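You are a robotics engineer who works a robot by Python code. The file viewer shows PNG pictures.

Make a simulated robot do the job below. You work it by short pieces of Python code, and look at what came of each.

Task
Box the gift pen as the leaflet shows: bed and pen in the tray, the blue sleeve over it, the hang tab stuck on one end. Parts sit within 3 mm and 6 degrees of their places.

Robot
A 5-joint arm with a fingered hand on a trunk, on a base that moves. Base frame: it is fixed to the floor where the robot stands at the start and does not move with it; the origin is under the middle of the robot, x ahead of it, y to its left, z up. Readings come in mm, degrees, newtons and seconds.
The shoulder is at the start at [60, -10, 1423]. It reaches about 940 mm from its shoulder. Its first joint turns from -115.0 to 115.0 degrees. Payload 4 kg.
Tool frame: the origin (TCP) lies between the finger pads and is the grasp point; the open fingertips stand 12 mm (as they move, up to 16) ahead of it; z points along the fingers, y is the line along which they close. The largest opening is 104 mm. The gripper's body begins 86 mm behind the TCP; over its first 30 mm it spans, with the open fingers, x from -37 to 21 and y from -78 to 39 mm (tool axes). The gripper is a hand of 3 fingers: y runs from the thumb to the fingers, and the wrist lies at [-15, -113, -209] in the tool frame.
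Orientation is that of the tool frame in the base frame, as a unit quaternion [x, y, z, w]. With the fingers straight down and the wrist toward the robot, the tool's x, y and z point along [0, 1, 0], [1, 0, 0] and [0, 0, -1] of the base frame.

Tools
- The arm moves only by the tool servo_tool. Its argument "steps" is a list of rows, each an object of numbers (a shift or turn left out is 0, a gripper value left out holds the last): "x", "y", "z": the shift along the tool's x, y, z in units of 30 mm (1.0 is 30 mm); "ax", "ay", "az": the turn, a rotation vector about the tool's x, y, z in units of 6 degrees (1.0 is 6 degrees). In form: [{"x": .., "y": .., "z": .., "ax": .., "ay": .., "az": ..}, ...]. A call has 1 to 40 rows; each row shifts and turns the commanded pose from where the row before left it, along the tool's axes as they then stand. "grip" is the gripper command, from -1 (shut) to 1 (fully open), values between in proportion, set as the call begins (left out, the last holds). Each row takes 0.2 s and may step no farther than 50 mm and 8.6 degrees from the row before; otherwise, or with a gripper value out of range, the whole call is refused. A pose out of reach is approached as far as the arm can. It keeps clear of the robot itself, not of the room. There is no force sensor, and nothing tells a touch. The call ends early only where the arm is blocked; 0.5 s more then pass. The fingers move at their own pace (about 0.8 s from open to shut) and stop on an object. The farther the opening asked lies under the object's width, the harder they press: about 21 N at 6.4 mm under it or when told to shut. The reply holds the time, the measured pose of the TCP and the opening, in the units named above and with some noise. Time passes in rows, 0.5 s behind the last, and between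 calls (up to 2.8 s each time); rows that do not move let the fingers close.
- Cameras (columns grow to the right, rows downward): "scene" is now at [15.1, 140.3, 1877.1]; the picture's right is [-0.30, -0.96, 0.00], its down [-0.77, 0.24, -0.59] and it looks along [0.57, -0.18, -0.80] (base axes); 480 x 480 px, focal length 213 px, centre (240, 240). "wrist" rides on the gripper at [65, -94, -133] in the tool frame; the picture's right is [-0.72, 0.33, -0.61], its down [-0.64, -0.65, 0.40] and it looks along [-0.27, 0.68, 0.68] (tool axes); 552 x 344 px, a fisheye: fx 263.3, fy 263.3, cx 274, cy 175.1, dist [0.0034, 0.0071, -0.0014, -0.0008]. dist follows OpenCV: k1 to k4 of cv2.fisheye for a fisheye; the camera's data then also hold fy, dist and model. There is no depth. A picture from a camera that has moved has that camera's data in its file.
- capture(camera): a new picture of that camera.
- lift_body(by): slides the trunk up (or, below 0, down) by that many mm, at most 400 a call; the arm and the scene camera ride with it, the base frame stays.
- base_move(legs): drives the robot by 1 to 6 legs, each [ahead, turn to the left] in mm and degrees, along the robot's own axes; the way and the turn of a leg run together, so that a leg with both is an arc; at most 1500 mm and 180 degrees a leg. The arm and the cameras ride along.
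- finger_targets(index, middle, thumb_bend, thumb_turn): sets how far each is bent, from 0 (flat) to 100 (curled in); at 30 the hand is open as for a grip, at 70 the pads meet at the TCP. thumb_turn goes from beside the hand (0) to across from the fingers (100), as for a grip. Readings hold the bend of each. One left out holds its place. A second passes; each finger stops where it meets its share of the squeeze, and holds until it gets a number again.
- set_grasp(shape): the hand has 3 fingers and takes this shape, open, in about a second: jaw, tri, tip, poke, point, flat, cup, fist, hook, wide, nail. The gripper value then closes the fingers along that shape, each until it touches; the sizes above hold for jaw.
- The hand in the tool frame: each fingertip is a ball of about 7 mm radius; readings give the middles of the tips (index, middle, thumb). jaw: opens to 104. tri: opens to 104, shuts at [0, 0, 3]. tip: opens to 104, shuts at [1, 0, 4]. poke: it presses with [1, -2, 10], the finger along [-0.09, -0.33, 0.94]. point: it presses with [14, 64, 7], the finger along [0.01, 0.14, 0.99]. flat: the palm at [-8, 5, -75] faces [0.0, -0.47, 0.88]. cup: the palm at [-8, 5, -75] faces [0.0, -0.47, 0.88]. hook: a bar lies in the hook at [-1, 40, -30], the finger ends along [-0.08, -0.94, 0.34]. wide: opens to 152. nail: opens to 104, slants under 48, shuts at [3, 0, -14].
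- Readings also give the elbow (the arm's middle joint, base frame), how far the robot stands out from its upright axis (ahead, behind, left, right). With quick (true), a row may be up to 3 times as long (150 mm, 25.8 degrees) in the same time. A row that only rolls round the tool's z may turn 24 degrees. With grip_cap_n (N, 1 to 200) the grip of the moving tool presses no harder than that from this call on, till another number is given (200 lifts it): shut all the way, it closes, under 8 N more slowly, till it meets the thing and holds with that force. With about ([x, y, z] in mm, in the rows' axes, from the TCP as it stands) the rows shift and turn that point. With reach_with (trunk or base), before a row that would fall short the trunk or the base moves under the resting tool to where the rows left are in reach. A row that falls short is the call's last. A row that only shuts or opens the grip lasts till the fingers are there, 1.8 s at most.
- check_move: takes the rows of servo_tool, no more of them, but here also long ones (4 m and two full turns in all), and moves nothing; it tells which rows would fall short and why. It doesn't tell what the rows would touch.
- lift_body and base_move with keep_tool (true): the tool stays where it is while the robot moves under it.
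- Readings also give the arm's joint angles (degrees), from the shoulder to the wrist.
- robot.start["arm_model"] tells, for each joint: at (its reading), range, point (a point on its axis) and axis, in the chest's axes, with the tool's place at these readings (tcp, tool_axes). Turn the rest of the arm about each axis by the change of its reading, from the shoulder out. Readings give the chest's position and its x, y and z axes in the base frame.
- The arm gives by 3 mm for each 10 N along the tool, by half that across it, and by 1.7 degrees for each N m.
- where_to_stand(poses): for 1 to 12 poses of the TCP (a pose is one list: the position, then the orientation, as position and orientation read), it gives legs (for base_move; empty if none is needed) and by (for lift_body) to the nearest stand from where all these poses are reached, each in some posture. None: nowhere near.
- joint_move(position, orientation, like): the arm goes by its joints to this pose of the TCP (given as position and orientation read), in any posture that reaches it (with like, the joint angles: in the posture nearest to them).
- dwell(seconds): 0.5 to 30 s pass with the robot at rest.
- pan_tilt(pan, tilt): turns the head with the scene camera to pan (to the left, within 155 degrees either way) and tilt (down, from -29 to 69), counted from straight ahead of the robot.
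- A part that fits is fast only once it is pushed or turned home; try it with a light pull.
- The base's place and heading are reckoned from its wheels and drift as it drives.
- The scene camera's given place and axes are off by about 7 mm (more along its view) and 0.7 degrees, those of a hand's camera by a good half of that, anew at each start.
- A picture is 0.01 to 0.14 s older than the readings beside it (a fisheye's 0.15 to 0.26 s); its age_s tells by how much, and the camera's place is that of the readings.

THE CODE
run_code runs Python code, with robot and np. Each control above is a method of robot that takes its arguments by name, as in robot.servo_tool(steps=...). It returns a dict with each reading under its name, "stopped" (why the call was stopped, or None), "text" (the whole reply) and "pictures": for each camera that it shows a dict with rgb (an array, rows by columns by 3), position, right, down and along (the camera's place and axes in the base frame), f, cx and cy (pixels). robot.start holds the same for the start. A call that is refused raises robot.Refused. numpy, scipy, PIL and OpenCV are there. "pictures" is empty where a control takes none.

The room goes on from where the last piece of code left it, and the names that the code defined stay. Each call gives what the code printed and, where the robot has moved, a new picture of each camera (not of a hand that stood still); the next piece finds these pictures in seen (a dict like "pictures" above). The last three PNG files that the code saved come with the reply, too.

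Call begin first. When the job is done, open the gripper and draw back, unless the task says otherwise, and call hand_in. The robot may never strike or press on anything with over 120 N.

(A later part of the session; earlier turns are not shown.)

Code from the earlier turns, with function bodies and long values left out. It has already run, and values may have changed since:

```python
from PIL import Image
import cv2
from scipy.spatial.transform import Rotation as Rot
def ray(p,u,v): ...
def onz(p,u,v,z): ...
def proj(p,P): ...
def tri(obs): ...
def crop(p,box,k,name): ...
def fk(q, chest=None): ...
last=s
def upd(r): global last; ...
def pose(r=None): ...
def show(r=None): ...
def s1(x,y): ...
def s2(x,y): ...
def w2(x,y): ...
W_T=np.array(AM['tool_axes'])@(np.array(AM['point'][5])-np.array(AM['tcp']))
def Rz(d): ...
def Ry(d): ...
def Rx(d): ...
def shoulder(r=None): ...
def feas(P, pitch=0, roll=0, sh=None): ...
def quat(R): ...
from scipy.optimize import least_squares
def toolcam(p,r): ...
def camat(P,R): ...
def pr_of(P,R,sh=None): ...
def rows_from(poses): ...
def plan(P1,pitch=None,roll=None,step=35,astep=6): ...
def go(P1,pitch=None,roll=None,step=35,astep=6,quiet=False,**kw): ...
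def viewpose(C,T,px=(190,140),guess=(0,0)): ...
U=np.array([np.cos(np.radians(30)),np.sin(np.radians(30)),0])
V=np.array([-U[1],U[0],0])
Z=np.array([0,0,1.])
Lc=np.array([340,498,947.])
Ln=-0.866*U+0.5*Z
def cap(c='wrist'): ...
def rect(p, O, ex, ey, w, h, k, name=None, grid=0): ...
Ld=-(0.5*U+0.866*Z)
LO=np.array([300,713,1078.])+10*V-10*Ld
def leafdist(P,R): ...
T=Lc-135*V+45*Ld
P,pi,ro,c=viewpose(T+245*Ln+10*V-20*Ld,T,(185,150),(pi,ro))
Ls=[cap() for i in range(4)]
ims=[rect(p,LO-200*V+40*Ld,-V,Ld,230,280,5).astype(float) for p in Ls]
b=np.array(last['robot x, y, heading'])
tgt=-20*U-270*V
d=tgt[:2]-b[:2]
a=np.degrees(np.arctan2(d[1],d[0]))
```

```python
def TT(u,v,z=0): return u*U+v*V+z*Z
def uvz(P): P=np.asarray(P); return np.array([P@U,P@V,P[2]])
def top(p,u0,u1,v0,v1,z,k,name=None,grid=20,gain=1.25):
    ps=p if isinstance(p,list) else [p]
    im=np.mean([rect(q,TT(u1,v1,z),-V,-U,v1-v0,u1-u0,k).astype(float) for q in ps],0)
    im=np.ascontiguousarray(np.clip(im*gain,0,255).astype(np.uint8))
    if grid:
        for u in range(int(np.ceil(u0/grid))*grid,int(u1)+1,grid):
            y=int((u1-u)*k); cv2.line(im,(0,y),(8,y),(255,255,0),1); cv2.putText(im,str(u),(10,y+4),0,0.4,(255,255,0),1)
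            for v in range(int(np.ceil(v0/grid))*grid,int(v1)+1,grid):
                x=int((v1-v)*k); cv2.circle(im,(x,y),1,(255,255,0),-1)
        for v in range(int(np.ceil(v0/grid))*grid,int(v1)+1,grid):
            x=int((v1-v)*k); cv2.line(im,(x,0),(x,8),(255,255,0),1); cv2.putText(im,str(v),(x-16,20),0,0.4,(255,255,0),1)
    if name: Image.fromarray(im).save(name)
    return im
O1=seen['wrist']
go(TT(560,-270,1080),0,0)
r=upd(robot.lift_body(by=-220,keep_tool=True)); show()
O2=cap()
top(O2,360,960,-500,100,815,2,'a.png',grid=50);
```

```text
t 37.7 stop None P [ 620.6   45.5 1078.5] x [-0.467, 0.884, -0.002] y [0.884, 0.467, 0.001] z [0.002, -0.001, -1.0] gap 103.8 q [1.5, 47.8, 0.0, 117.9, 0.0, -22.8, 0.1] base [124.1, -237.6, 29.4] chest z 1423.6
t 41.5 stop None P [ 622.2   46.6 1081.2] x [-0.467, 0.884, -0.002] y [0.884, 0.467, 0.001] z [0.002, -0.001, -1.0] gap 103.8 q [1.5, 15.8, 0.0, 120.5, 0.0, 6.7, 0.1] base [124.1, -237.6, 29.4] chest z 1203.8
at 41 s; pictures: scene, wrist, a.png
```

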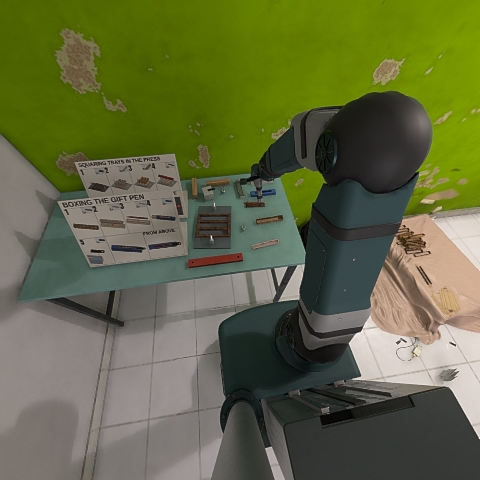

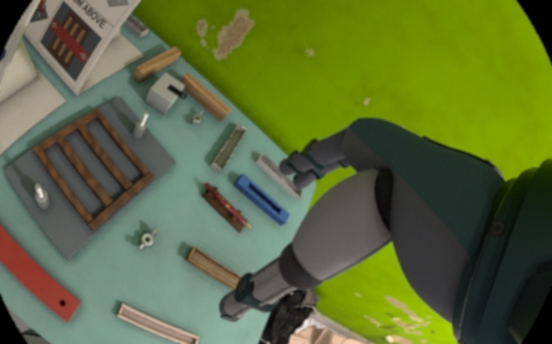

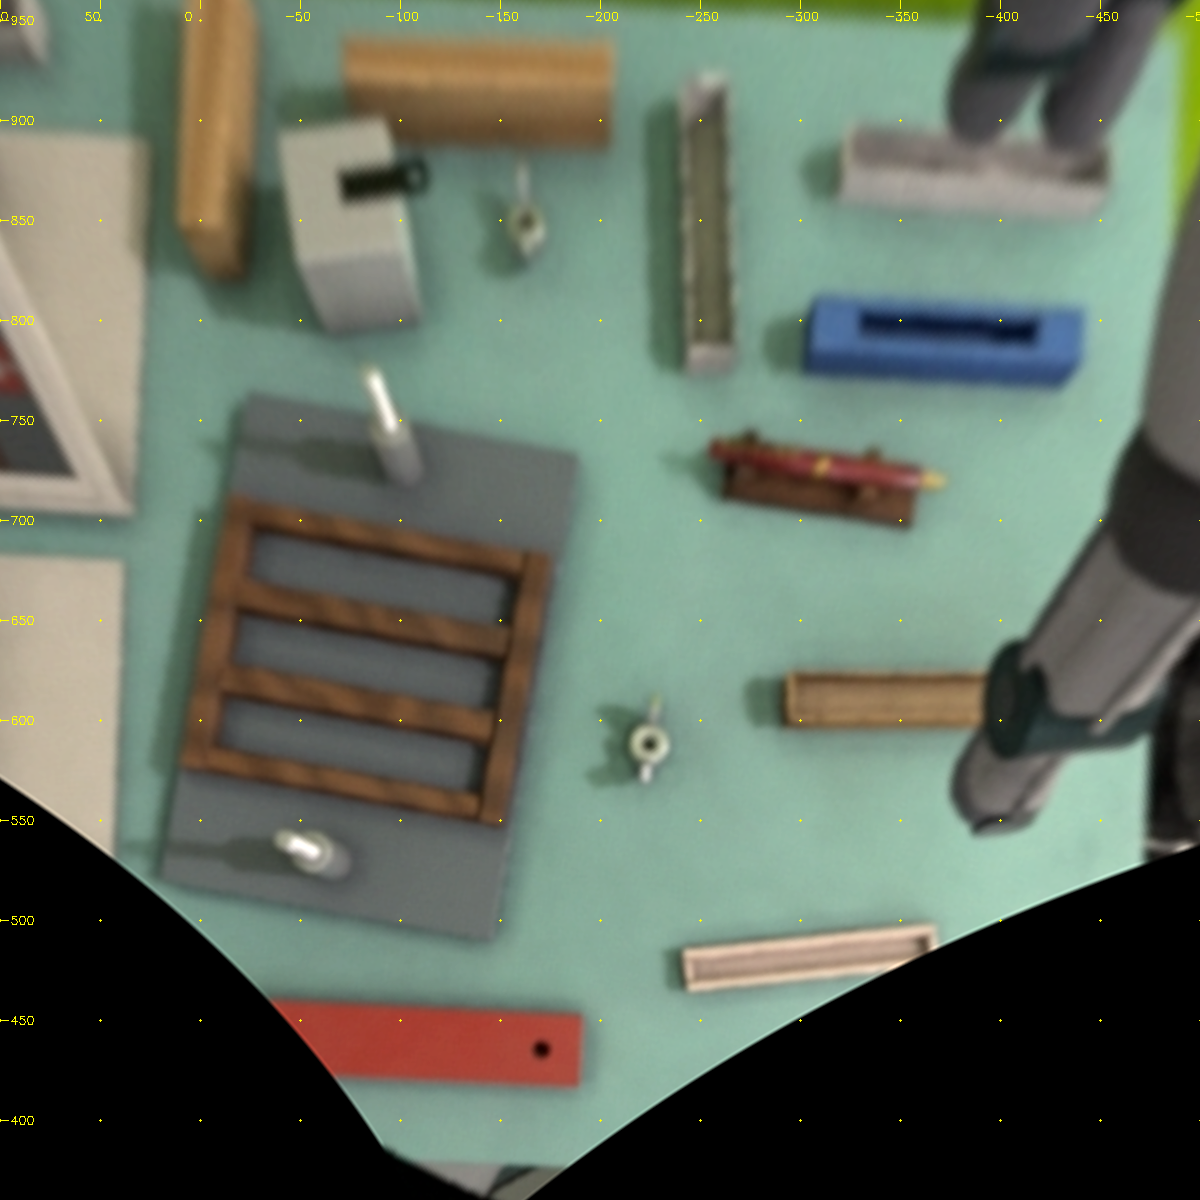

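```python
for i in range(5):
    r=robot.capture(camera='wrist'); p=r['pictures']['wrist']
    print(r.keys() if i==0 else '', p['position'],p['along'].tolist(), r.get('position'), r.get('orientation'))
for i in range(4):
    r=upd(robot.dwell(seconds=0.5)); c,M=toolcam(p,r); print(r['position'],r['orientation'],r['joint angles'],c)
```

```text
dict_keys(['stopped', 'text', 'taken', 'pictures']) [ 505.7   60.8 1213.4] [0.7312, 0.0836, -0.677] None None
 [ 505.7   60.8 1213.4] [0.7312, 0.0836, -0.677] None None
 [ 505.7   60.8 1213.4] [0.7312, 0.0836, -0.677] None None
 [ 505.7   60.8 1213.4] [0.7312, 0.0836, -0.677] None None
 [ 505.7   60.8 1213.4] [0.7312, 0.0836, -0.677] None None
[622.2, 46.6, 1080.7] [0.516, 0.856, 0.0, 0.001] [1.5, 15.8, 0.0, 120.5, 0.0, 6.7, 0.1] [  66.73  -96.25 -132.91]
[620.4, 47.4, 1079.4] [0.516, 0.856, 0.0, 0.001] [1.5, 15.9, 0.0, 120.5, 0.0, 6.7, 0.1] [  65.18  -95.03 -134.21]
[620.4, 47.4, 1079.4] [0.516, 0.856, 0.0, 0.001] [1.5, 15.9, 0.0, 120.5, 0.0, 6.7, 0.1] [  65.18  -95.03 -134.21]
[620.4, 47.4, 1079.4] [0.516, 0.856, 0.0, 0.001] [1.5, 15.9, 0.0, 120.5, 0.0, 6.7, 0.1] [  65.18  -95.03 -134.21]
at 43 s; pictures: scene, wrist
```

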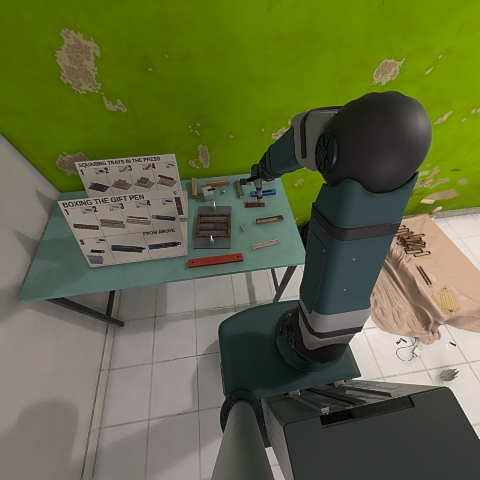

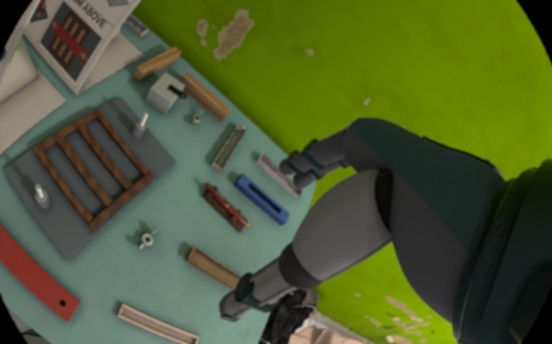

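```python
LOG=[]
def cap(c='wrist'):
    p=robot.capture(camera=c)['pictures'][c]
    if c=='wrist': p['reading']=last; LOG.append(p)
    return p
HP=np.array([[6,66,10],[-11,66,10],[0,-66,10],[0,74,-40],[0,-68,-40],[-37,-78,-86],[21,-78,-86],[-37,39,-86],[21,39,-86],[90,-110,-133],[65,-70,-115],[65,-120,-150],[-60,-113,-209],[40,-113,-209],[-15,-160,-190]],float)
def clear(P,R):
    m=1e9
    for h in HP:
        u,v,z=uvz(P+R@h); top_=815
        if 380<u<960 and -480<v<40: top_=845
        if 480<u<960 and -200<v<40: top_=900
        if 440<u<960 and v>0: top_=1110
        m=min(m,z-top_)
    return m
def pixpose(T,px,dist,pitch,roll):
    P=np.asarray(T,float)+[0,0,100]
    for i in range(15):
        R=feas(P,pitch,roll); p=camat(P,R); d=ray(p,*px)
        P=P+(T-dist*d)-p['position']
    return P
hole=TT(435,-170,822); tray=TT(608,-358,830); nut=TT(585,-224,825)
cands=[]
for T,px,dist,pi,ro in [(hole,(150,230),260,0,0),(hole,(120,200),260,0,-40),(hole,(200,230),270,0,40),(hole,(150,120),280,30,0),(hole,(100,150),270,30,-45),(hole,(230,100),290,30,45),(hole,(60,220),270,10,-70),(hole,(230,170),290,20,75),
    (nut,(150,200),260,0,0),(nut,(220,100),300,35,20),(nut,(150,200),270,-15,30),(nut,(100,200),270,-15,-30)]:
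    P=pixpose(T,px,dist,pi,ro); R=feas(P,pi,ro); w=P+R@W_T
    print(uvz(P),pi,ro,round(clear(P,R)),'wrist dist',round(np.linalg.norm(w-shoulder())))
    cands.append((P,pi,ro))
print(last['pictures'].keys())
```

```text
[ 450.93 -226.47  936.5 ] 0 0 82 wrist dist 299
[ 484.79 -186.6   960.99] 0 -40 42 wrist dist 335
[ 400.61 -217.39  916.38] 0 40 51 wrist dist 245
[ 406.07 -295.82  931.93] 30 0 45 wrist dist 368
[ 569.49 -218.32  928.46] 30 -45 -15 wrist dist 533
[ 314.93 -192.58  926.62] 30 45 67 wrist dist 266
[503.94 -49.64 956.59] 10 -70 -191 wrist dist 424
[ 367.22 -173.12  931.84] 20 75 42 wrist dist 263
[ 569.8  -297.8   931.46] 0 0 76 wrist dist 415
[ 481.56 -276.17  951.27] 35 20 60 wrist dist 455
[ 501.09 -306.95  897.49] -15 30 32 wrist dist 318
[ 598.77 -277.98  984.32] -15 -30 119 wrist dist 393
dict_keys([])
at 43 s; pictures: none, as the robot has not moved
```

```python
def pathclear(P1,pitch,roll):
    P0,Ra=pose(); p0,r0=pr_of(P0,Ra)
    return min(clear(P0+(P1-P0)*t,feas(P0+(P1-P0)*t,p0+(pitch-p0)*t,r0+(roll-r0)*t)) for t in np.linspace(0,1,12))
def safego(P,pi,ro,minc=35):
    c=pathclear(P,pi,ro)
    if c<minc: print('skip, clearance',c); return False
    t=robot.check_move(steps=plan(P,pi,ro)[:40])['text']
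    if 'every row is in reach' not in t: print('skip',t); return False
    r=go(P,pi,ro,quiet=True)
    if r['stopped']: return False
    upd(robot.dwell(seconds=0.5))
    return True
CAL=[]
specs=[(nut,(150,200),260,0,0),(nut,(100,200),270,-15,-30),(hole,(120,200),270,0,-40),(hole,(150,230),260,0,0),(nut,(150,200),285,-15,30),(hole,(200,230),280,0,40),(hole,(230,170),300,20,75),(hole,(230,100),290,30,45),(nut,(220,100),300,35,20),(hole,(150,120),290,30,0),(hole,(70,130),340,30,-40),(hole,(60,150),330,10,-20)]
for T,px,dist,pi,ro in specs:
    P=pixpose(T,px,dist,pi,ro)
    if safego(P,pi,ro): CAL.append(cap()); print('ok',uvz(P),pi,ro,uvz(last['position']))
def sheet(ps,name,n=3):
    ims=[p['rgb'] for p in ps]
    while len(ims)%n: ims.append(ims[0]*0)
    Image.fromarray(np.vstack([np.hstack(ims[i:i+n]) for i in range(0,len(ims),n)])).save(name)
sheet(CAL,'a.png')
```

```text
ok [ 569.8  -297.8   931.46] 0 0 [ 570.06 -299.22  929.6 ]
ok [ 598.78 -277.97  984.32] -15 -30 [ 598.52 -277.54  985.  ]
ok [ 481.42 -186.14  970.38] 0 -40 [ 481.47 -186.87  971.9 ]
skip, clearance 34.95294327975512
ok [ 490.75 -307.16  908.68] -15 30 [ 491.58 -306.56  909.4 ]
skip would fall short: row 2, 3, 4 (row 2: joint 3 at its end (1 is at the shoulder); short by 9.0 mm and 2.0 degrees; the last pose is in reach with the trunk moved by 100.0 mm; with reach_with the robot looks for a place from which the rows are in reach)
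fingertips at the last pose, as now bent (base frame): [[509.0, 18.0, 918.0], [509.0, 3.0, 910.0], [393.0, 9.0, 930.0]]
skip would fall short: row 5, 6, 7, 8, 9 (row 5: joint 3 at its end (1 is at the shoulder); short by 20.0 mm and 5.0 degrees; the last pose is in reach with the trunk moved by 50.0 mm; with reach_with the robot looks for a place from which the rows are in reach)
fingertips at the last pose, as now bent (base frame): [[449.0, 19.0, 911.0], [441.0, 5.0, 904.0], [355.0, 53.0, 971.0]]
skip would fall short: row 4, 6 (row 4: joint 3 at its end (1 is at the shoulder); short by 26.0 mm and 6.0 degrees; the last pose is in reach with the trunk moved by 50.0 mm; with reach_with the robot looks for a place from which the rows are in reach)
fingertips at the last pose, as now bent (base frame): [[416.0, -6.0, 894.0], [415.0, -23.0, 891.0], [317.0, -7.0, 956.0]]
ok [ 481.56 -276.17  951.27] 35 20 [ 480.71 -274.19  950.3 ]
ok [ 404.01 -297.69  941.63] 30 0 [ 404.25 -299.21  942.  ]
ok [ 604.11 -282.04  982.45] 30 -40 [ 603.59 -280.35  982.7 ]
ok [ 493.71 -332.   1004.36] 10 -20 [ 494.4  -332.67 1002.5 ]
at 65 s; pictures: scene, wrist, a.png
```

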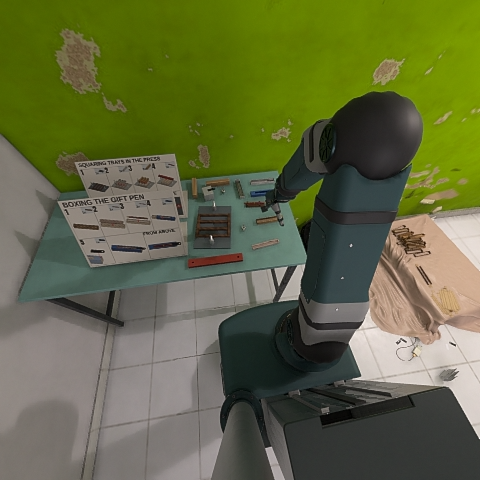

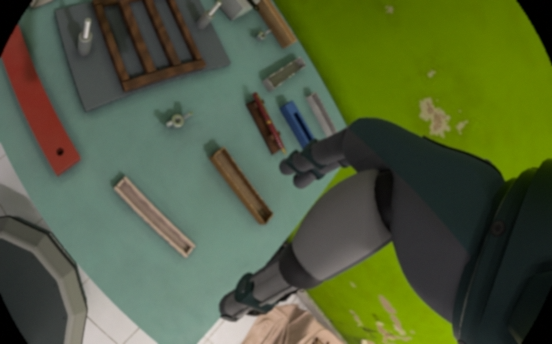

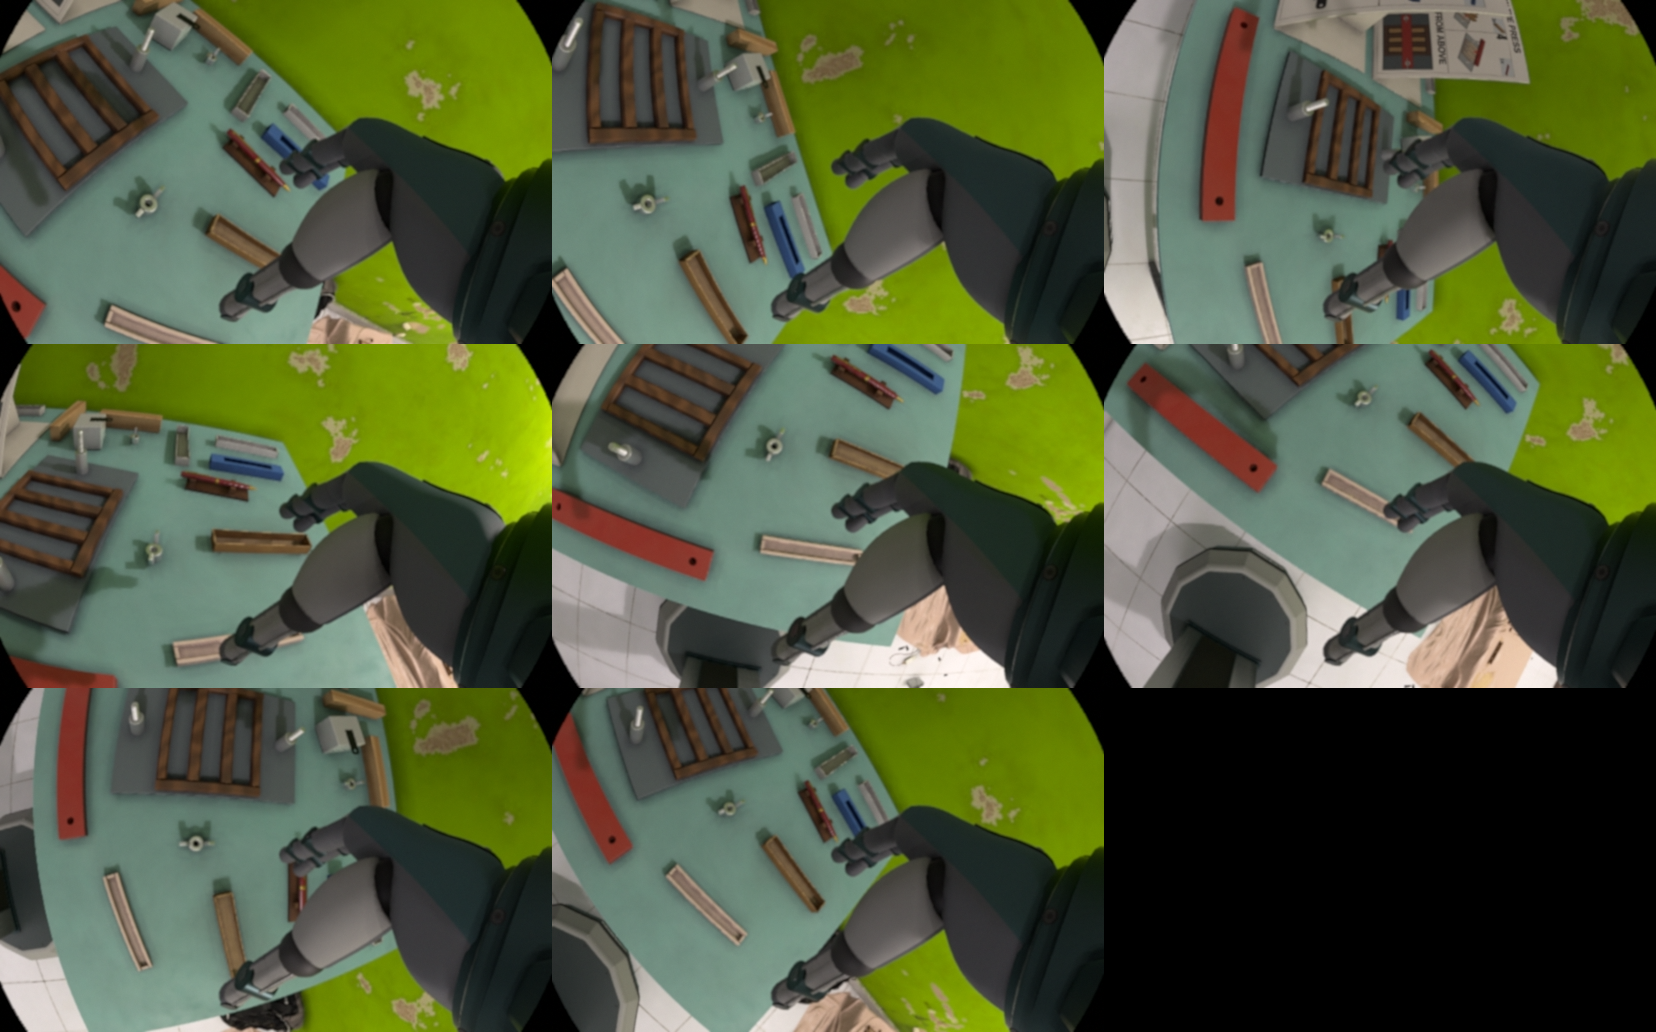

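```python
cs=[toolcam(p,p['reading']) for p in CAL]
print(np.array([c for c,M in cs])); print('mean',np.mean([c for c,M in cs],0))
Mm=Rot.from_matrix([M for c,M in cs]).mean()
print(np.degrees((Mm.inv()*Rot.from_matrix([M for c,M in cs])).as_rotvec())); print(Mm.as_matrix().T.round(4).tolist())
def darkblob(p,uv,rad=5):
    g=p['rgb'].astype(float)[...,0]
    u,v=uv
    if not(8<u<544 and 8<v<336): return None
    x0,y0=int(round(u)),int(round(v))
    sub=cv2.GaussianBlur(g,(0,0),1)[y0-rad:y0+rad+1,x0-rad:x0+rad+1]
    iy,ix=np.unravel_index(sub.argmin(),sub.shape); cx,cy=x0-rad+ix,y0-rad+iy
    yy,xx=np.mgrid[0:344,0:552]
    for it in range(4):
        m=np.hypot(xx-cx,yy-cy)<rad+.5
        lo=g[m].min(); hi=np.percentile(g[m],85); w=np.clip((lo+0.65*(hi-lo))-g,0,None)*m
        cx,cy=(w*xx).sum()/w.sum(),(w*yy).sum()/w.sum()
    return np.array([cx,cy])
man={'h1':{0:(16,306),2:(115,201),4:(141,217),5:(149,124),6:(70,133),7:(60,152)},'h2':{2:(139,25),5:(38,36)},
     'n':{0:(148,204),1:(96,204),2:(223,236),3:(154,208),4:(221,102),5:(260,54),6:(196,155),7:(177,121)}}
OBS=[]
for k,d in man.items():
    for i,uv in d.items():
        b=darkblob(CAL[i],uv,6 if k=='h1' else (4 if k=='h2' else 3)); OBS.append((k,CAL[i],b)); print(k,i,uv,b)
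OBS.append(('h1',O2,darkblob(O2,(62,303),5)));OBS.append(('n',O2,darkblob(O2,(147,239),3)))
for k in man:
    X,e=tri([(p,*b) for kk,p,b in OBS if kk==k]); print(k,uvz(X),np.array(e).ravel())
```

```text
[[  66.62  -94.68 -131.23]
 [  66.06  -94.51 -132.01]
 [  67.23  -93.87 -132.35]
 [  65.46  -95.34 -131.4 ]
 [  64.81  -94.8  -132.95]
 [  65.57  -93.13 -132.05]
 [  66.9   -93.05 -133.08]
 [  65.96  -95.22 -131.82]]
mean [  66.08  -94.32 -132.11]
[[-0.02  0.03  0.09]
 [ 0.08 -0.03 -0.  ]
 [ 0.05  0.04  0.15]
 [-0.29 -0.06 -0.07]
 [ 0.09  0.05  0.09]
 [ 0.01 -0.02 -0.09]
 [-0.    0.04 -0.04]
 [ 0.08 -0.05 -0.13]]
[[-0.7193, 0.3254, -0.6139], [-0.6402, -0.6535, 0.4038], [-0.2697, 0.6835, 0.6783]]
h1 0 (16, 306) [ 16.21 306.07]
h1 2 (115, 201) [114.74 200.7 ]
h1 4 (141, 217) [140.41 216.96]
h1 5 (149, 124) [149.13 123.97]
h1 6 (70, 133) [ 70.05 132.64]
h1 7 (60, 152) [ 59.73 151.68]
h2 2 (139, 25) [139.9   24.97]
h2 5 (38, 36) [38.97 34.97]
n 0 (148, 204) [147.64 204.16]
n 1 (96, 204) [ 94.55 203.84]
n 2 (223, 236) [223.86 235.59]
n 3 (154, 208) [154.09 205.64]
n 4 (221, 102) [221.87 101.97]
n 5 (260, 54) [260.09  53.68]
n 6 (196, 155) [195.45 155.25]
n 7 (177, 121) [177.21 120.53]
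h1 [ 434.07 -171.6   812.35] [-1.05 -1.18 -0.21  1.75 -1.08 -1.66 -1.99 -0.83  0.32  1.98 -0.07  0.11  0.26  0.99]
h2 [447.8   37.67 803.38] [-1.21  1.01 -0.4  -1.3 ]
n [ 588.07 -226.61  808.14] [ 0.37 -1.43 -0.05  0.66  0.06  1.63 -2.04  0.36 -0.93 -1.51 -1.62 -0.93  0.72  1.66 -0.04  0.39  0.04  1.39]
at 65 s; pictures: none, as the robot has not moved
```

```python
def corr(p,m):
    q=dict(p); M=np.array([p['right'],p['down'],p['along']]).T
    u_,_,vt=np.linalg.svd(M); M=u_@vt
    q['position']=np.array(p['position'])+M@m[:3]
    M2=M@Rot.from_rotvec(np.radians(m[3:6])).as_matrix(); q['right'],q['down'],q['along']=M2.T
    return q
keys=list(man)
def res(x):
    m=x[:6]; out=[]
    for k,p,b in OBS:
        X=x[6+3*keys.index(k):9+3*keys.index(k)]
        w=0.5 if k=='n' else 1
        out+=list(w*(proj(corr(p,m),X)-b))
    return np.r_[out,m[:3]/4*0.2,m[3:]/0.5*0.2]
x0=np.r_[np.zeros(6),np.concatenate([tri([(p,*b) for kk,p,b in OBS if kk==k])[0] for k in keys])]
o=least_squares(res,x0); print(o.x[:6],[uvz(o.x[6+3*i:9+3*i]) for i in range(3)]); print(o.fun)
J=o.jac; print('sd',np.sqrt(np.diag(np.linalg.inv(J.T@J)))*0.25)
MC=o.x[:6]
```

```text
[-2.56 -2.2  -2.53 -0.49  0.03 -0.69] [array([ 430.35, -171.63,  814.  ]), array([440.06,  27.37, 814.53]), array([ 583.64, -225.72,  809.97])]
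[-0.19  0.1  -0.03  0.13  0.44 -0.25 -0.71  0.34  0.1   0.18  0.23 -0.66 -0.19  0.15 -0.12 -0.26  0.4  -0.35  0.02 -0.43 -0.05 -0.01 -0.19  0.32
  0.26  0.39 -0.06  0.1  -0.05  0.14  0.2  -0.23  0.29  0.11 -0.11  0.31 -0.13 -0.11 -0.13 -0.2   0.01 -0.28]
sd [0.61 0.63 0.5  0.09 0.12 0.08 0.22 0.32 0.6  0.44 1.69 1.88 0.5  0.37 0.95]
at 65 s; pictures: none, as the robot has not moved
```

```python
C_T=np.mean([c for c,M in cs],0); CR_T=Mm.as_matrix()
def zoom(p,X,half=60,k=6,gain=1.4,hw=None):
    # virtual pinhole looking at X, upright; half = half width in mm at X
    ps=p if isinstance(p,list) else [p]
    p=ps[0]; d=np.asarray(X)-p['position']; d/=np.linalg.norm(d)
    ex=-V-(-V@d)*d; ex/=np.linalg.norm(ex); ey=np.cross(d,ex)
    hh=hw or half
    im=np.mean([rect(q,np.asarray(X)-half*ex-hh*ey,ex,ey,2*half,2*hh,k).astype(float) for q in ps],0)
    return np.clip(im*gain,0,255).astype(np.uint8)
CC=[corr(p,MC) for p in CAL]
ims=[[zoom(CC[i],TT(603,-356,812),80,4,hw=35) for i in (3,7)],[zoom(CC[i],TT(477,-305,810),80,4,hw=35) for i in (6,7)],[zoom(CC[i],TT(716,-312,820),80,4,hw=35) for i in (3,4)],[zoom(CC[i],TT(780,-368,815),80,4,hw=35) for i in (3,4)]]
Image.fromarray(np.vstack([np.hstack(r) for r in ims])).save('a.png')
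```

```text
at 65 s; pictures: a.png
```

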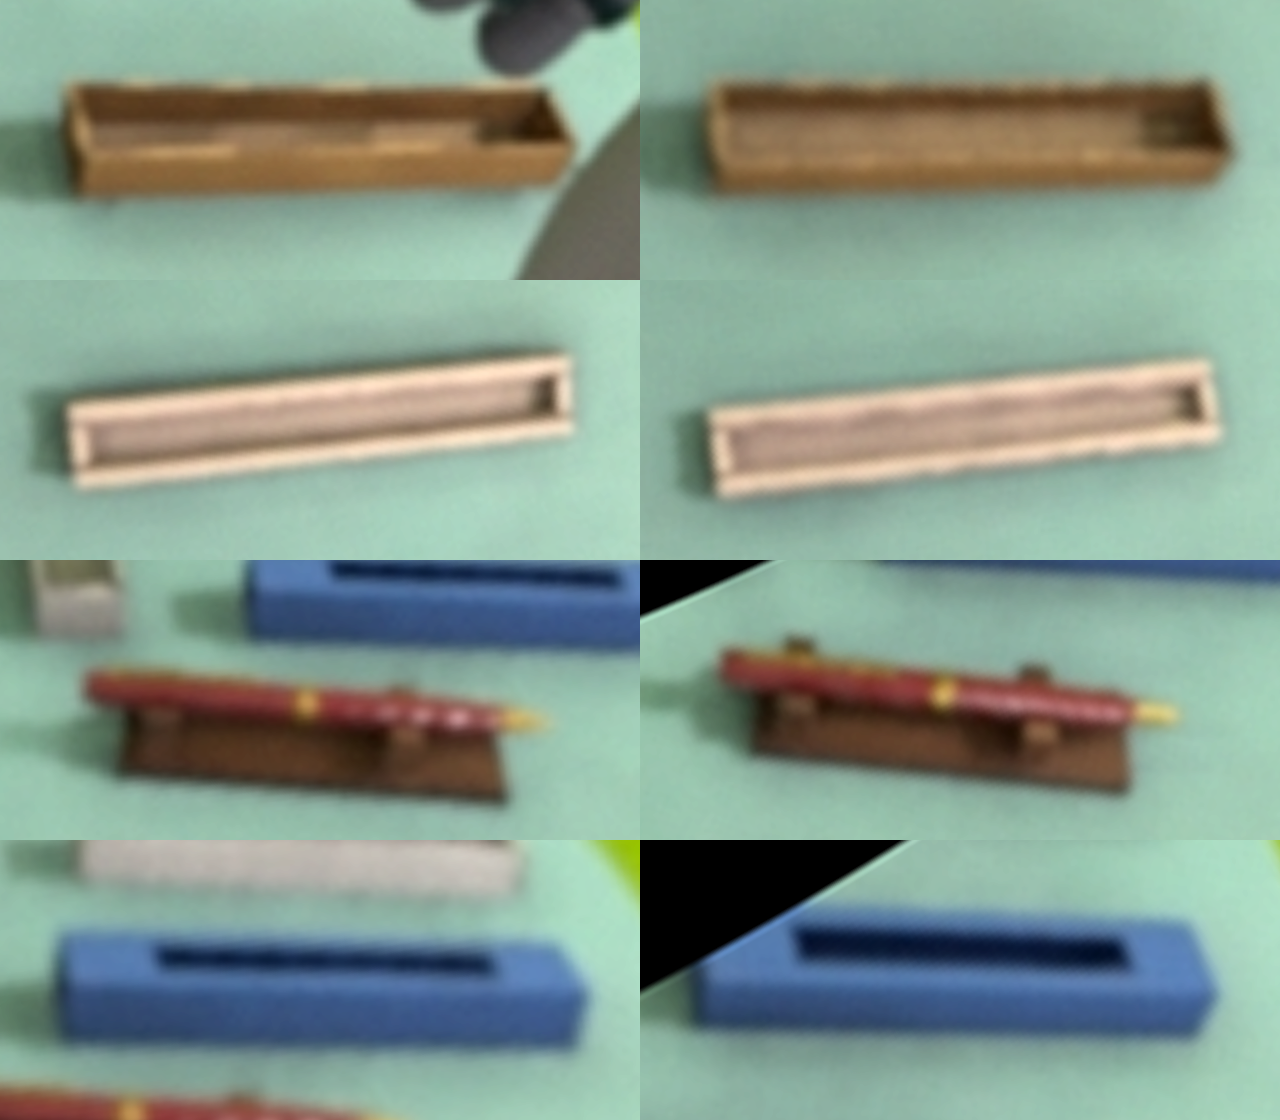

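```python
def clear(P,R):
    m=1e9
    for h in HP:
        u,v,z=uvz(P+R@h); top_=805
        if 380<u<960 and -480<v<40: top_=832
        if 480<u<960 and -200<v<40: top_=850
        if 480<u<960 and -130<v<40: top_=890
        if 440<u<960 and v>10: top_=1110
        if u>930: top_=2000
        m=min(m,z-top_)
    return m
def look(T,px,dist,pi,ro,minc=18):
    for dd in range(0,160,10):
        P=pixpose(T,px,dist+dd,pi,ro)
        if clear(P,feas(P,pi,ro))>=minc: break
    if pathclear(P,pi,ro)<minc-3:
        P0,_=pose(); go(P0+[0,0,50],quiet=True)
        if not safego(P+[0,0,50],pi,ro,minc-3): return None
    if safego(P,pi,ro,minc-3):
        p=cap(); print('ok',uvz(P),pi,ro,dist+dd); return p
bedX=TT(477,-305,810); trayX=TT(603,-356,812); penX=TT(716,-312,820); slvX=TT(780,-368,815)
V1=[]
for T,px,dist,pi,ro in [(bedX,(150,150),190,20,0),(bedX,(130,170),190,-10,-15),(trayX,(140,150),190,-15,0),(trayX,(160,130),190,30,0),(trayX,(150,150),190,5,-35),(trayX,(170,130),190,5,30),(penX,(150,150),190,-15,10),(penX,(150,150),190,15,-10),(slvX,(150,150),190,0,-10),(slvX,(150,170),190,-15,-45)]:
    p=look(T,px,dist,pi,ro)
    if p: V1.append(p)
sheet(V1,'a.png')
```

```text
ok [ 437.67 -397.97  886.19] 20 0 240
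ok [ 468.72 -391.02  874.41] -10 -15 200
ok [ 516.61 -439.34  882.28] -15 0 250
ok [ 553.37 -451.69  895.56] 30 0 250
ok [ 621.17 -433.11  876.59] 5 -35 200
ok [ 468.77 -397.3   878.63] 5 30 280
ok [ 618.75 -395.81  879.03] -15 10 260
ok [ 705.65 -405.63  882.83] 15 -10 220
ok [ 759.1  -456.76  861.19] 0 -10 200
ok [ 799.99 -415.02  890.73] -15 -45 190
at 88 s; pictures: scene, wrist, a.png
```

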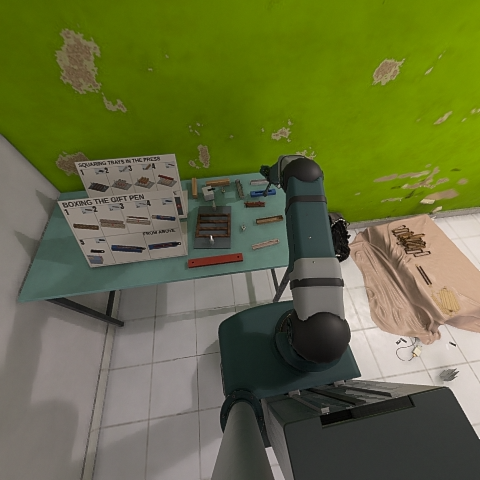

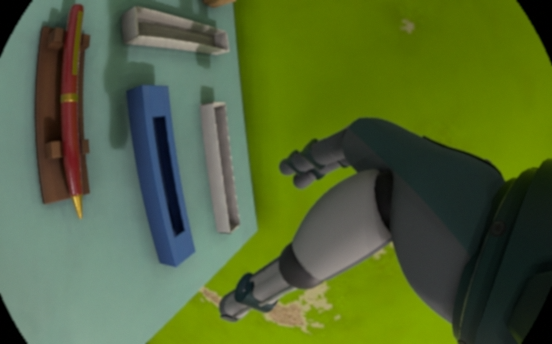

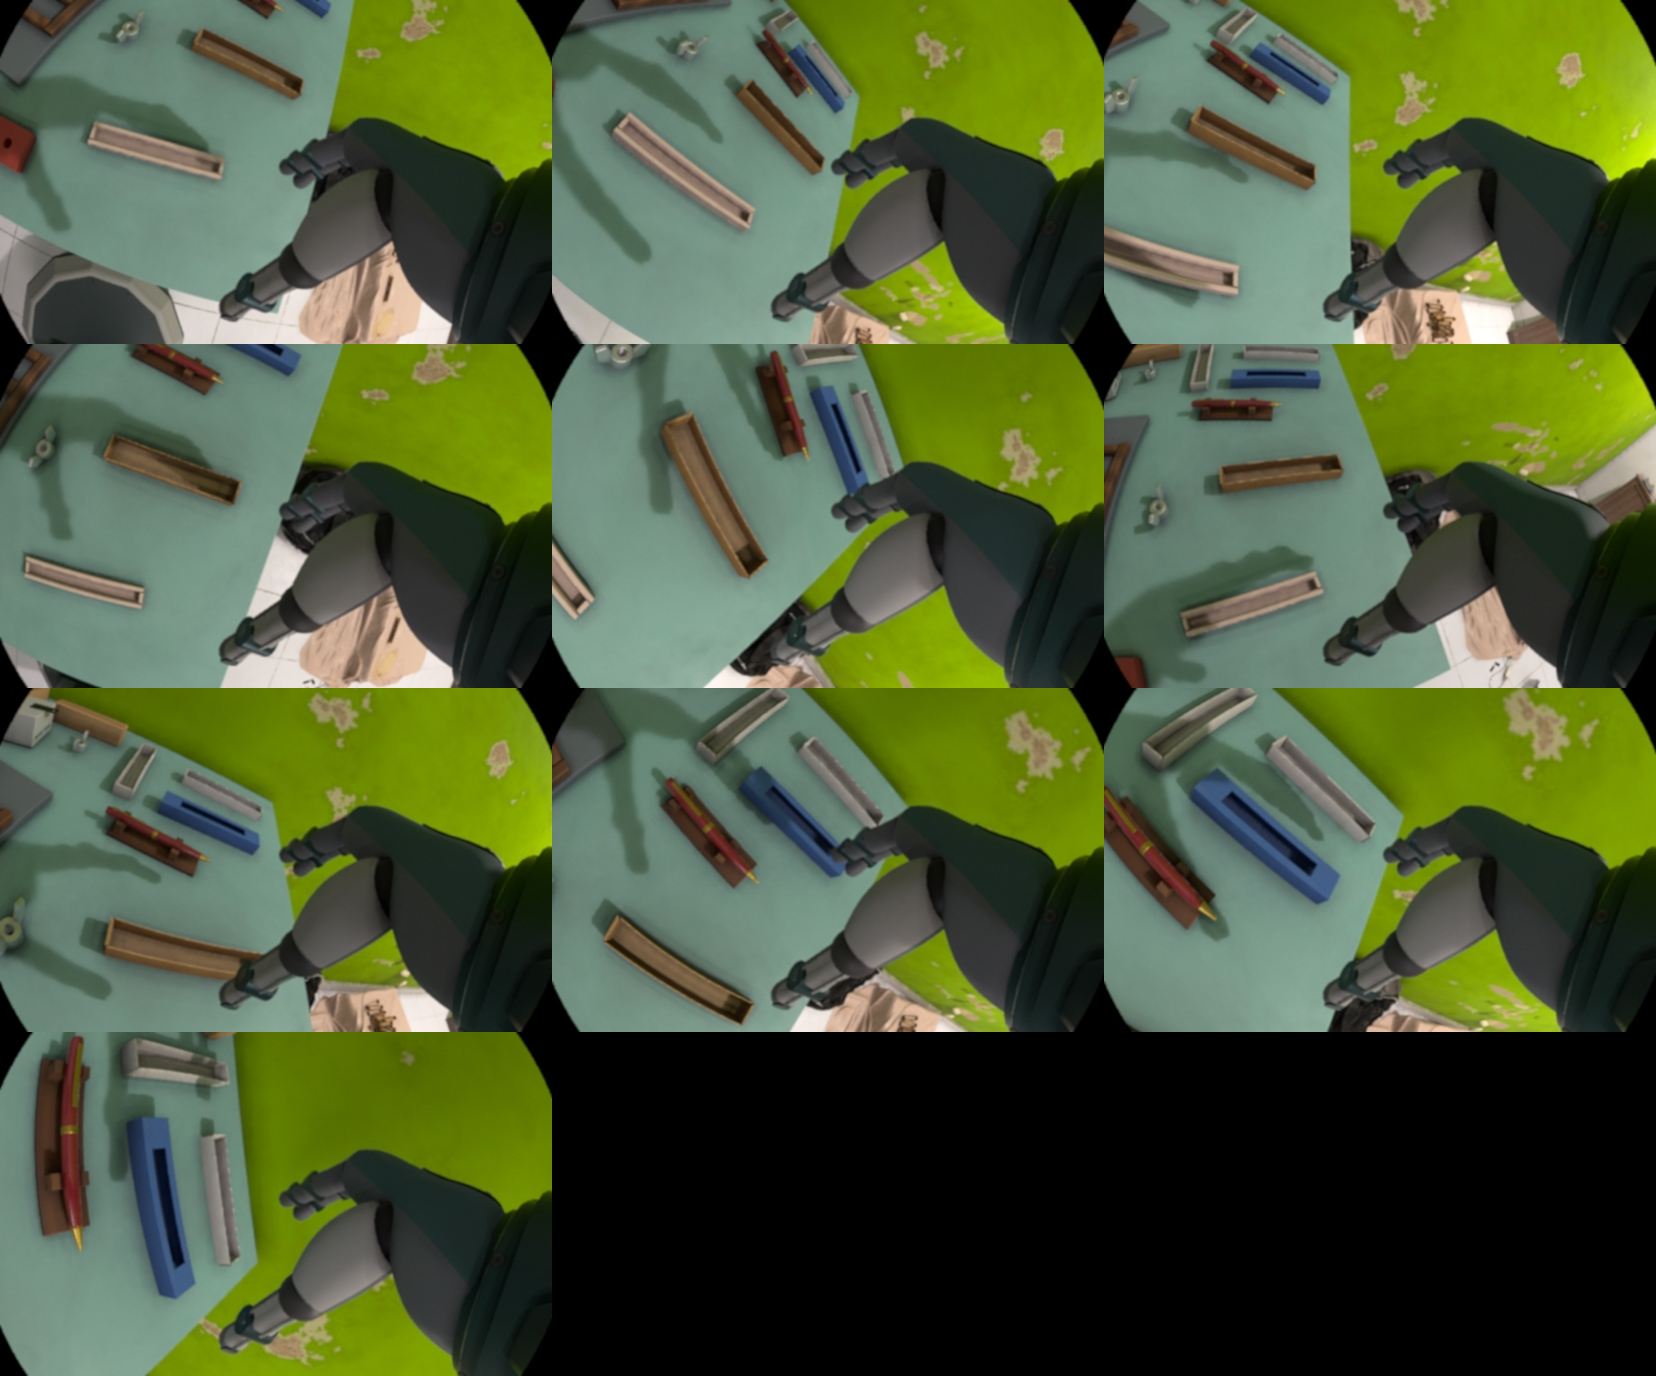

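```python
from scipy.ndimage import map_coordinates, gaussian_filter1d
RT=np.array([U,V,Z]).T   # table frame -> base
def objT(u,v,z,yaw,pit=0,rol=0):
    # object x along +V (left) at yaw 0, y along -U, z up ; origin at the middle of its underside
    return TT(u,v,z), RT@Rz(90+yaw)@Ry(pit)@Rx(rol)
def box_sil(O,R,L,W,H,C):
    c=R.T@(C-O); lo=np.array([-L/2,-W/2,0]); hi=np.array([L/2,W/2,H])
    vis={(a,s):(c[a]>hi[a] if s else c[a]<lo[a]) for a in range(3) for s in (0,1)}
    E=[]
    for a in range(3):
        b,d=[i for i in range(3) if i!=a]
        for sb in (0,1):
            for sd in (0,1):
                if vis[(b,sb)]!=vis[(d,sd)]:
                    A=np.zeros(3);B=np.zeros(3);A[a]=0;B[a]=1;A[b]=B[b]=sb;A[d]=B[d]=sd;E.append((A,B))
    return E
def unit2pt(t,L,W,H): return (t-[.5,.5,0])*[L,W,H]
def samp(p,xy):
    return np.stack([map_coordinates(p['rgb'][...,c].astype(float),[xy[...,1],xy[...,0]],order=1,mode='nearest') for c in range(3)],-1)
def measure(p,O,R,dims,kind,rng=3.0,spacing=3.0):
    L,W,H=dims; out=[]
    cen=O+R@[0,0,H/2]
    for A,B in box_sil(O,R,L,W,H,p['position']):
        a,b=proj(p,O+R@unit2pt(A,*dims)),proj(p,O+R@unit2pt(B,*dims)); ln=np.linalg.norm(a-b)
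        if ln<7: continue
        n=max(1,int((ln-5)/spacing)); ts=(2.5+(np.arange(n)+.5)*(ln-5)/n)/ln
        T=A+ts[:,None]*(B-A); X=O+unit2pt(T,*dims)@R.T; e=R@((B-A)*dims); e/=np.linalg.norm(e)
        xy=proj(p,X); tg=proj(p,X+0.3*e)-xy; tg/=np.linalg.norm(tg,axis=1)[:,None]; nr=np.stack([tg[:,1],-tg[:,0]],1)
        inner=X+(cen-X-np.outer((cen-X)@e,e))*0.1
        sg=-np.sign(np.sum((proj(p,inner)-xy)*nr,1)); nr*=sg[:,None]   # outward
        ss=np.arange(-rng-3,rng+3.01,0.25)
        G=xy[:,None,None,:]+ss[None,:,None,None]*nr[:,None,None,:]+np.array([-1,0,1.])[None,None,:,None]*tg[:,None,None,:]
        col=samp(p,G).mean(2)
        for i in range(n):
            if not(6<xy[i,0]<545 and 6<xy[i,1]<337) or np.hypot(xy[i,0]-274,xy[i,1]-175)>268: continue
            o=col[i,-6:].mean(0)
            if not(o[1]>1.12*o[0] and 0.72<o[2]/o[1]<1.05): continue
            c=col[i]
            f=(c[:,0]-o[0]/o[1]*c[:,1]) if kind!='blue' else (c[:,2]-o[2]/o[1]*c[:,1])
            g=-gaussian_filter1d(f,2,order=1); m=np.abs(ss)<=rng
            j=np.argmax(np.where(m,g,-1e9))
            if g[j]*4<4 or abs(ss[j])>=rng-.01: continue
            w=np.clip(g-0.5*g[j],0,None)*(np.abs(ss-ss[j])<2); s0=(w*ss).sum()/w.sum()
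            out.append((T[i],xy[i]+s0*nr[i],nr[i]))
    if not out: return None
    return [np.array(x) for x in zip(*out)]
OBJ={'tray':dict(x=[603,-356,0.],d=[128,24,17.],kind='tan'),'bed':dict(x=[477,-305,6.],d=[124,21,9.],kind='tan'),'slv':dict(x=[778,-368,-2.],d=[130,26,19.],kind='blue')}
def draw(p,items,X,half=80,hw=35,k=5):
    im=np.ascontiguousarray(zoom(p,X,half,k,hw=hw)); d=X-p['position']; D=np.linalg.norm(d); d/=D
    ex=-V-(-V@d)*d; ex/=np.linalg.norm(ex); ey=np.cross(d,ex)
    for O,R,dims,colr in items:
        def pp(t):
            q=O+R@unit2pt(np.array(t,float),*dims)-p['position']; q=q*D/(q@d)
            return (int(round(((q@ex+half)*k-.5)*16)),int(round(((q@ey+hw)*k-.5)*16)))
        for a in range(3):
            b,c=[i for i in range(3) if i!=a]
            for sb in (0,1):
                for sc in (0,1):
                    A=[0]*3;B=[0]*3;B[a]=1;A[b]=B[b]=sb;A[c]=B[c]=sc
                    cv2.line(im,pp(A),pp(B),colr,1,cv2.LINE_AA,4)
    return im
VIEWS=CAL+V1; ZT=803.; BIAS=0
def joint_fit(rng):
    global MC,ZT,BIAS,HX
    M=[]
    for n,ob in OBJ.items():
        O,R=objT(ob['x'][0],ob['x'][1],ZT,ob['x'][2])
        for i,p in enumerate(VIEWS):
            q=corr(p,MC)
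            if np.linalg.norm(q['position']-O)>400: continue
            m=measure(q,O,R,np.array(ob['d']),ob['kind'],rng)
            if m is not None: M.append((n,i,m))
    names=list(OBJ)
    def f(x,split=False):
        m=x[:6];zt=x[6];bias=x[7];out=[];cc=[corr(p,m) for p in VIEWS]
        for n,i,(T,xy,nr) in M:
            y=x[8+6*names.index(n):][:6]; O,R=objT(y[0],y[1],zt,y[2])
            out.append(np.sum((proj(cc[i],O+unit2pt(T,*y[3:6])@R.T)-xy)*nr,1)+bias)
        if split: return out
        for k,p,b in OBS:
            out.append((1 if k=='n' else 2)*(proj(corr(p,m),x[26+3*keys.index(k):][:3])-b))
        out.append([bias*5])
        return np.concatenate(out)
    x0=np.r_[MC,ZT,BIAS,np.concatenate([np.r_[OBJ[n]['x'],OBJ[n]['d']] for n in names]),HX]
    o=least_squares(f,x0,loss='soft_l1',f_scale=0.3); x=o.x
    MC,ZT,BIAS,HX=x[:6],x[6],x[7],x[26:]
    for j,n in enumerate(names): OBJ[n]['x']=x[8+6*j:11+6*j]; OBJ[n]['d']=x[11+6*j:14+6*j]
    print(len(o.fun),'mad',np.median(np.abs(o.fun)),MC,ZT,BIAS,{n:(OBJ[n]['x'],OBJ[n]['d']) for n in names})
    return M,f(x,True)
HX=o.x[6:] if len(o.x)==15 else HX
for rng in (5,4,2.5,2): M,rs=joint_fit(rng)
print([(n,i,len(r),round(float(np.sqrt(np.mean(r**2))),2)) for (n,i,_),r in zip(M,rs)])
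def item(n,c=(255,0,0)): ob=OBJ[n]; return (*objT(ob['x'][0],ob['x'][1],ZT,ob['x'][2]),np.array(ob['d']),c)
rows=[]
for n,ii in (('tray',(2,4)),('bed',(0,1)),('slv',(8,9))):
    it=item(n); rows.append(np.hstack([draw(corr(V1[i],MC),[it],it[0]+[0,0,8]) for i in ii]))
Image.fromarray(np.vstack(rows)).save('a.png')
```

```text
1908 mad 0.3996021413419105 [-2.32 -1.38 -2.04 -0.27  0.2  -0.41] 801.545279600089 -0.01958868735250279 {'tray': (array([ 608.53, -361.75,    0.48]), array([132.53,  24.41,  15.07])), 'bed': (array([ 478.02, -308.83,    5.9 ]), array([128.12,  20.46,   8.  ])), 'slv': (array([ 787.53, -373.39,   -2.28]), array([133.63,  26.46,  17.52]))}
2517 mad 0.37439200982083776 [-2.66 -0.38 -1.63 -0.16  0.25 -0.33] 800.0083552836666 0.0016700718001721804 {'tray': (array([ 608.89, -363.17,    0.54]), array([133.93,  23.37,  16.39])), 'bed': (array([ 478.07, -309.16,    5.82]), array([128.14,  20.04,   9.42])), 'slv': (array([ 789.16, -374.21,   -2.48]), array([134.93,  26.98,  17.45]))}
2490 mad 0.36351405100690215 [-2.57 -0.28 -1.66 -0.14  0.23 -0.33] 800.0456335438528 0.04398517073178106 {'tray': (array([ 608.85, -363.14,    0.58]), array([133.91,  23.27,  16.38])), 'bed': (array([ 478.05, -309.15,    5.85]), array([127.99,  19.87,   9.49])), 'slv': (array([ 789.15, -374.22,   -2.48]), array([134.93,  26.95,  17.38]))}
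2449 mad 0.34731950445319115 [-2.52 -0.06 -1.63 -0.1   0.21 -0.32] 800.1247392848884 0.14009253678395164 {'tray': (array([ 608.83, -363.06,    0.6 ]), array([133.97,  23.14,  16.22])), 'bed': (array([ 478.08, -309.16,    5.91]), array([127.81,  19.56,   9.48])), 'slv': (array([ 789.09, -374.24,   -2.47]), array([134.74,  26.79,  17.3 ]))}
[('tray', 0, 42, 0.75), ('tray', 1, 60, 0.34), ('tray', 3, 58, 0.43), ('tray', 4, 40, 0.56), ('tray', 5, 45, 0.38), ('tray', 6, 52, 0.33), ('tray', 8, 80, 0.79), ('tray', 9, 77, 0.7), ('tray', 10, 94, 0.5), ('tray', 11, 82, 0.69), ('tray', 12, 124, 0.41), ('tray', 13, 84, 0.36), ('tray', 14, 98, 0.51), ('tray', 15, 116, 0.67), ('bed', 0, 41, 0.59), ('bed', 1, 11, 1.25), ('bed', 2, 48, 0.35), ('bed', 3, 49, 0.39), ('bed', 4, 62, 0.57), ('bed', 5, 53, 0.52), ('bed', 6, 67, 0.47), ('bed', 7, 68, 0.36), ('bed', 8, 82, 1.47), ('bed', 9, 116, 0.63), ('bed', 10, 52, 1.51), ('bed', 11, 83, 0.64), ('bed', 12, 22, 0.95), ('bed', 13, 100, 0.42), ('slv', 11, 25, 0.42), ('slv', 12, 73, 0.4), ('slv', 14, 73, 0.39), ('slv', 15, 82, 0.32), ('slv', 16, 124, 0.31), ('slv', 17, 129, 0.24)]
at 88 s; pictures: a.png
```

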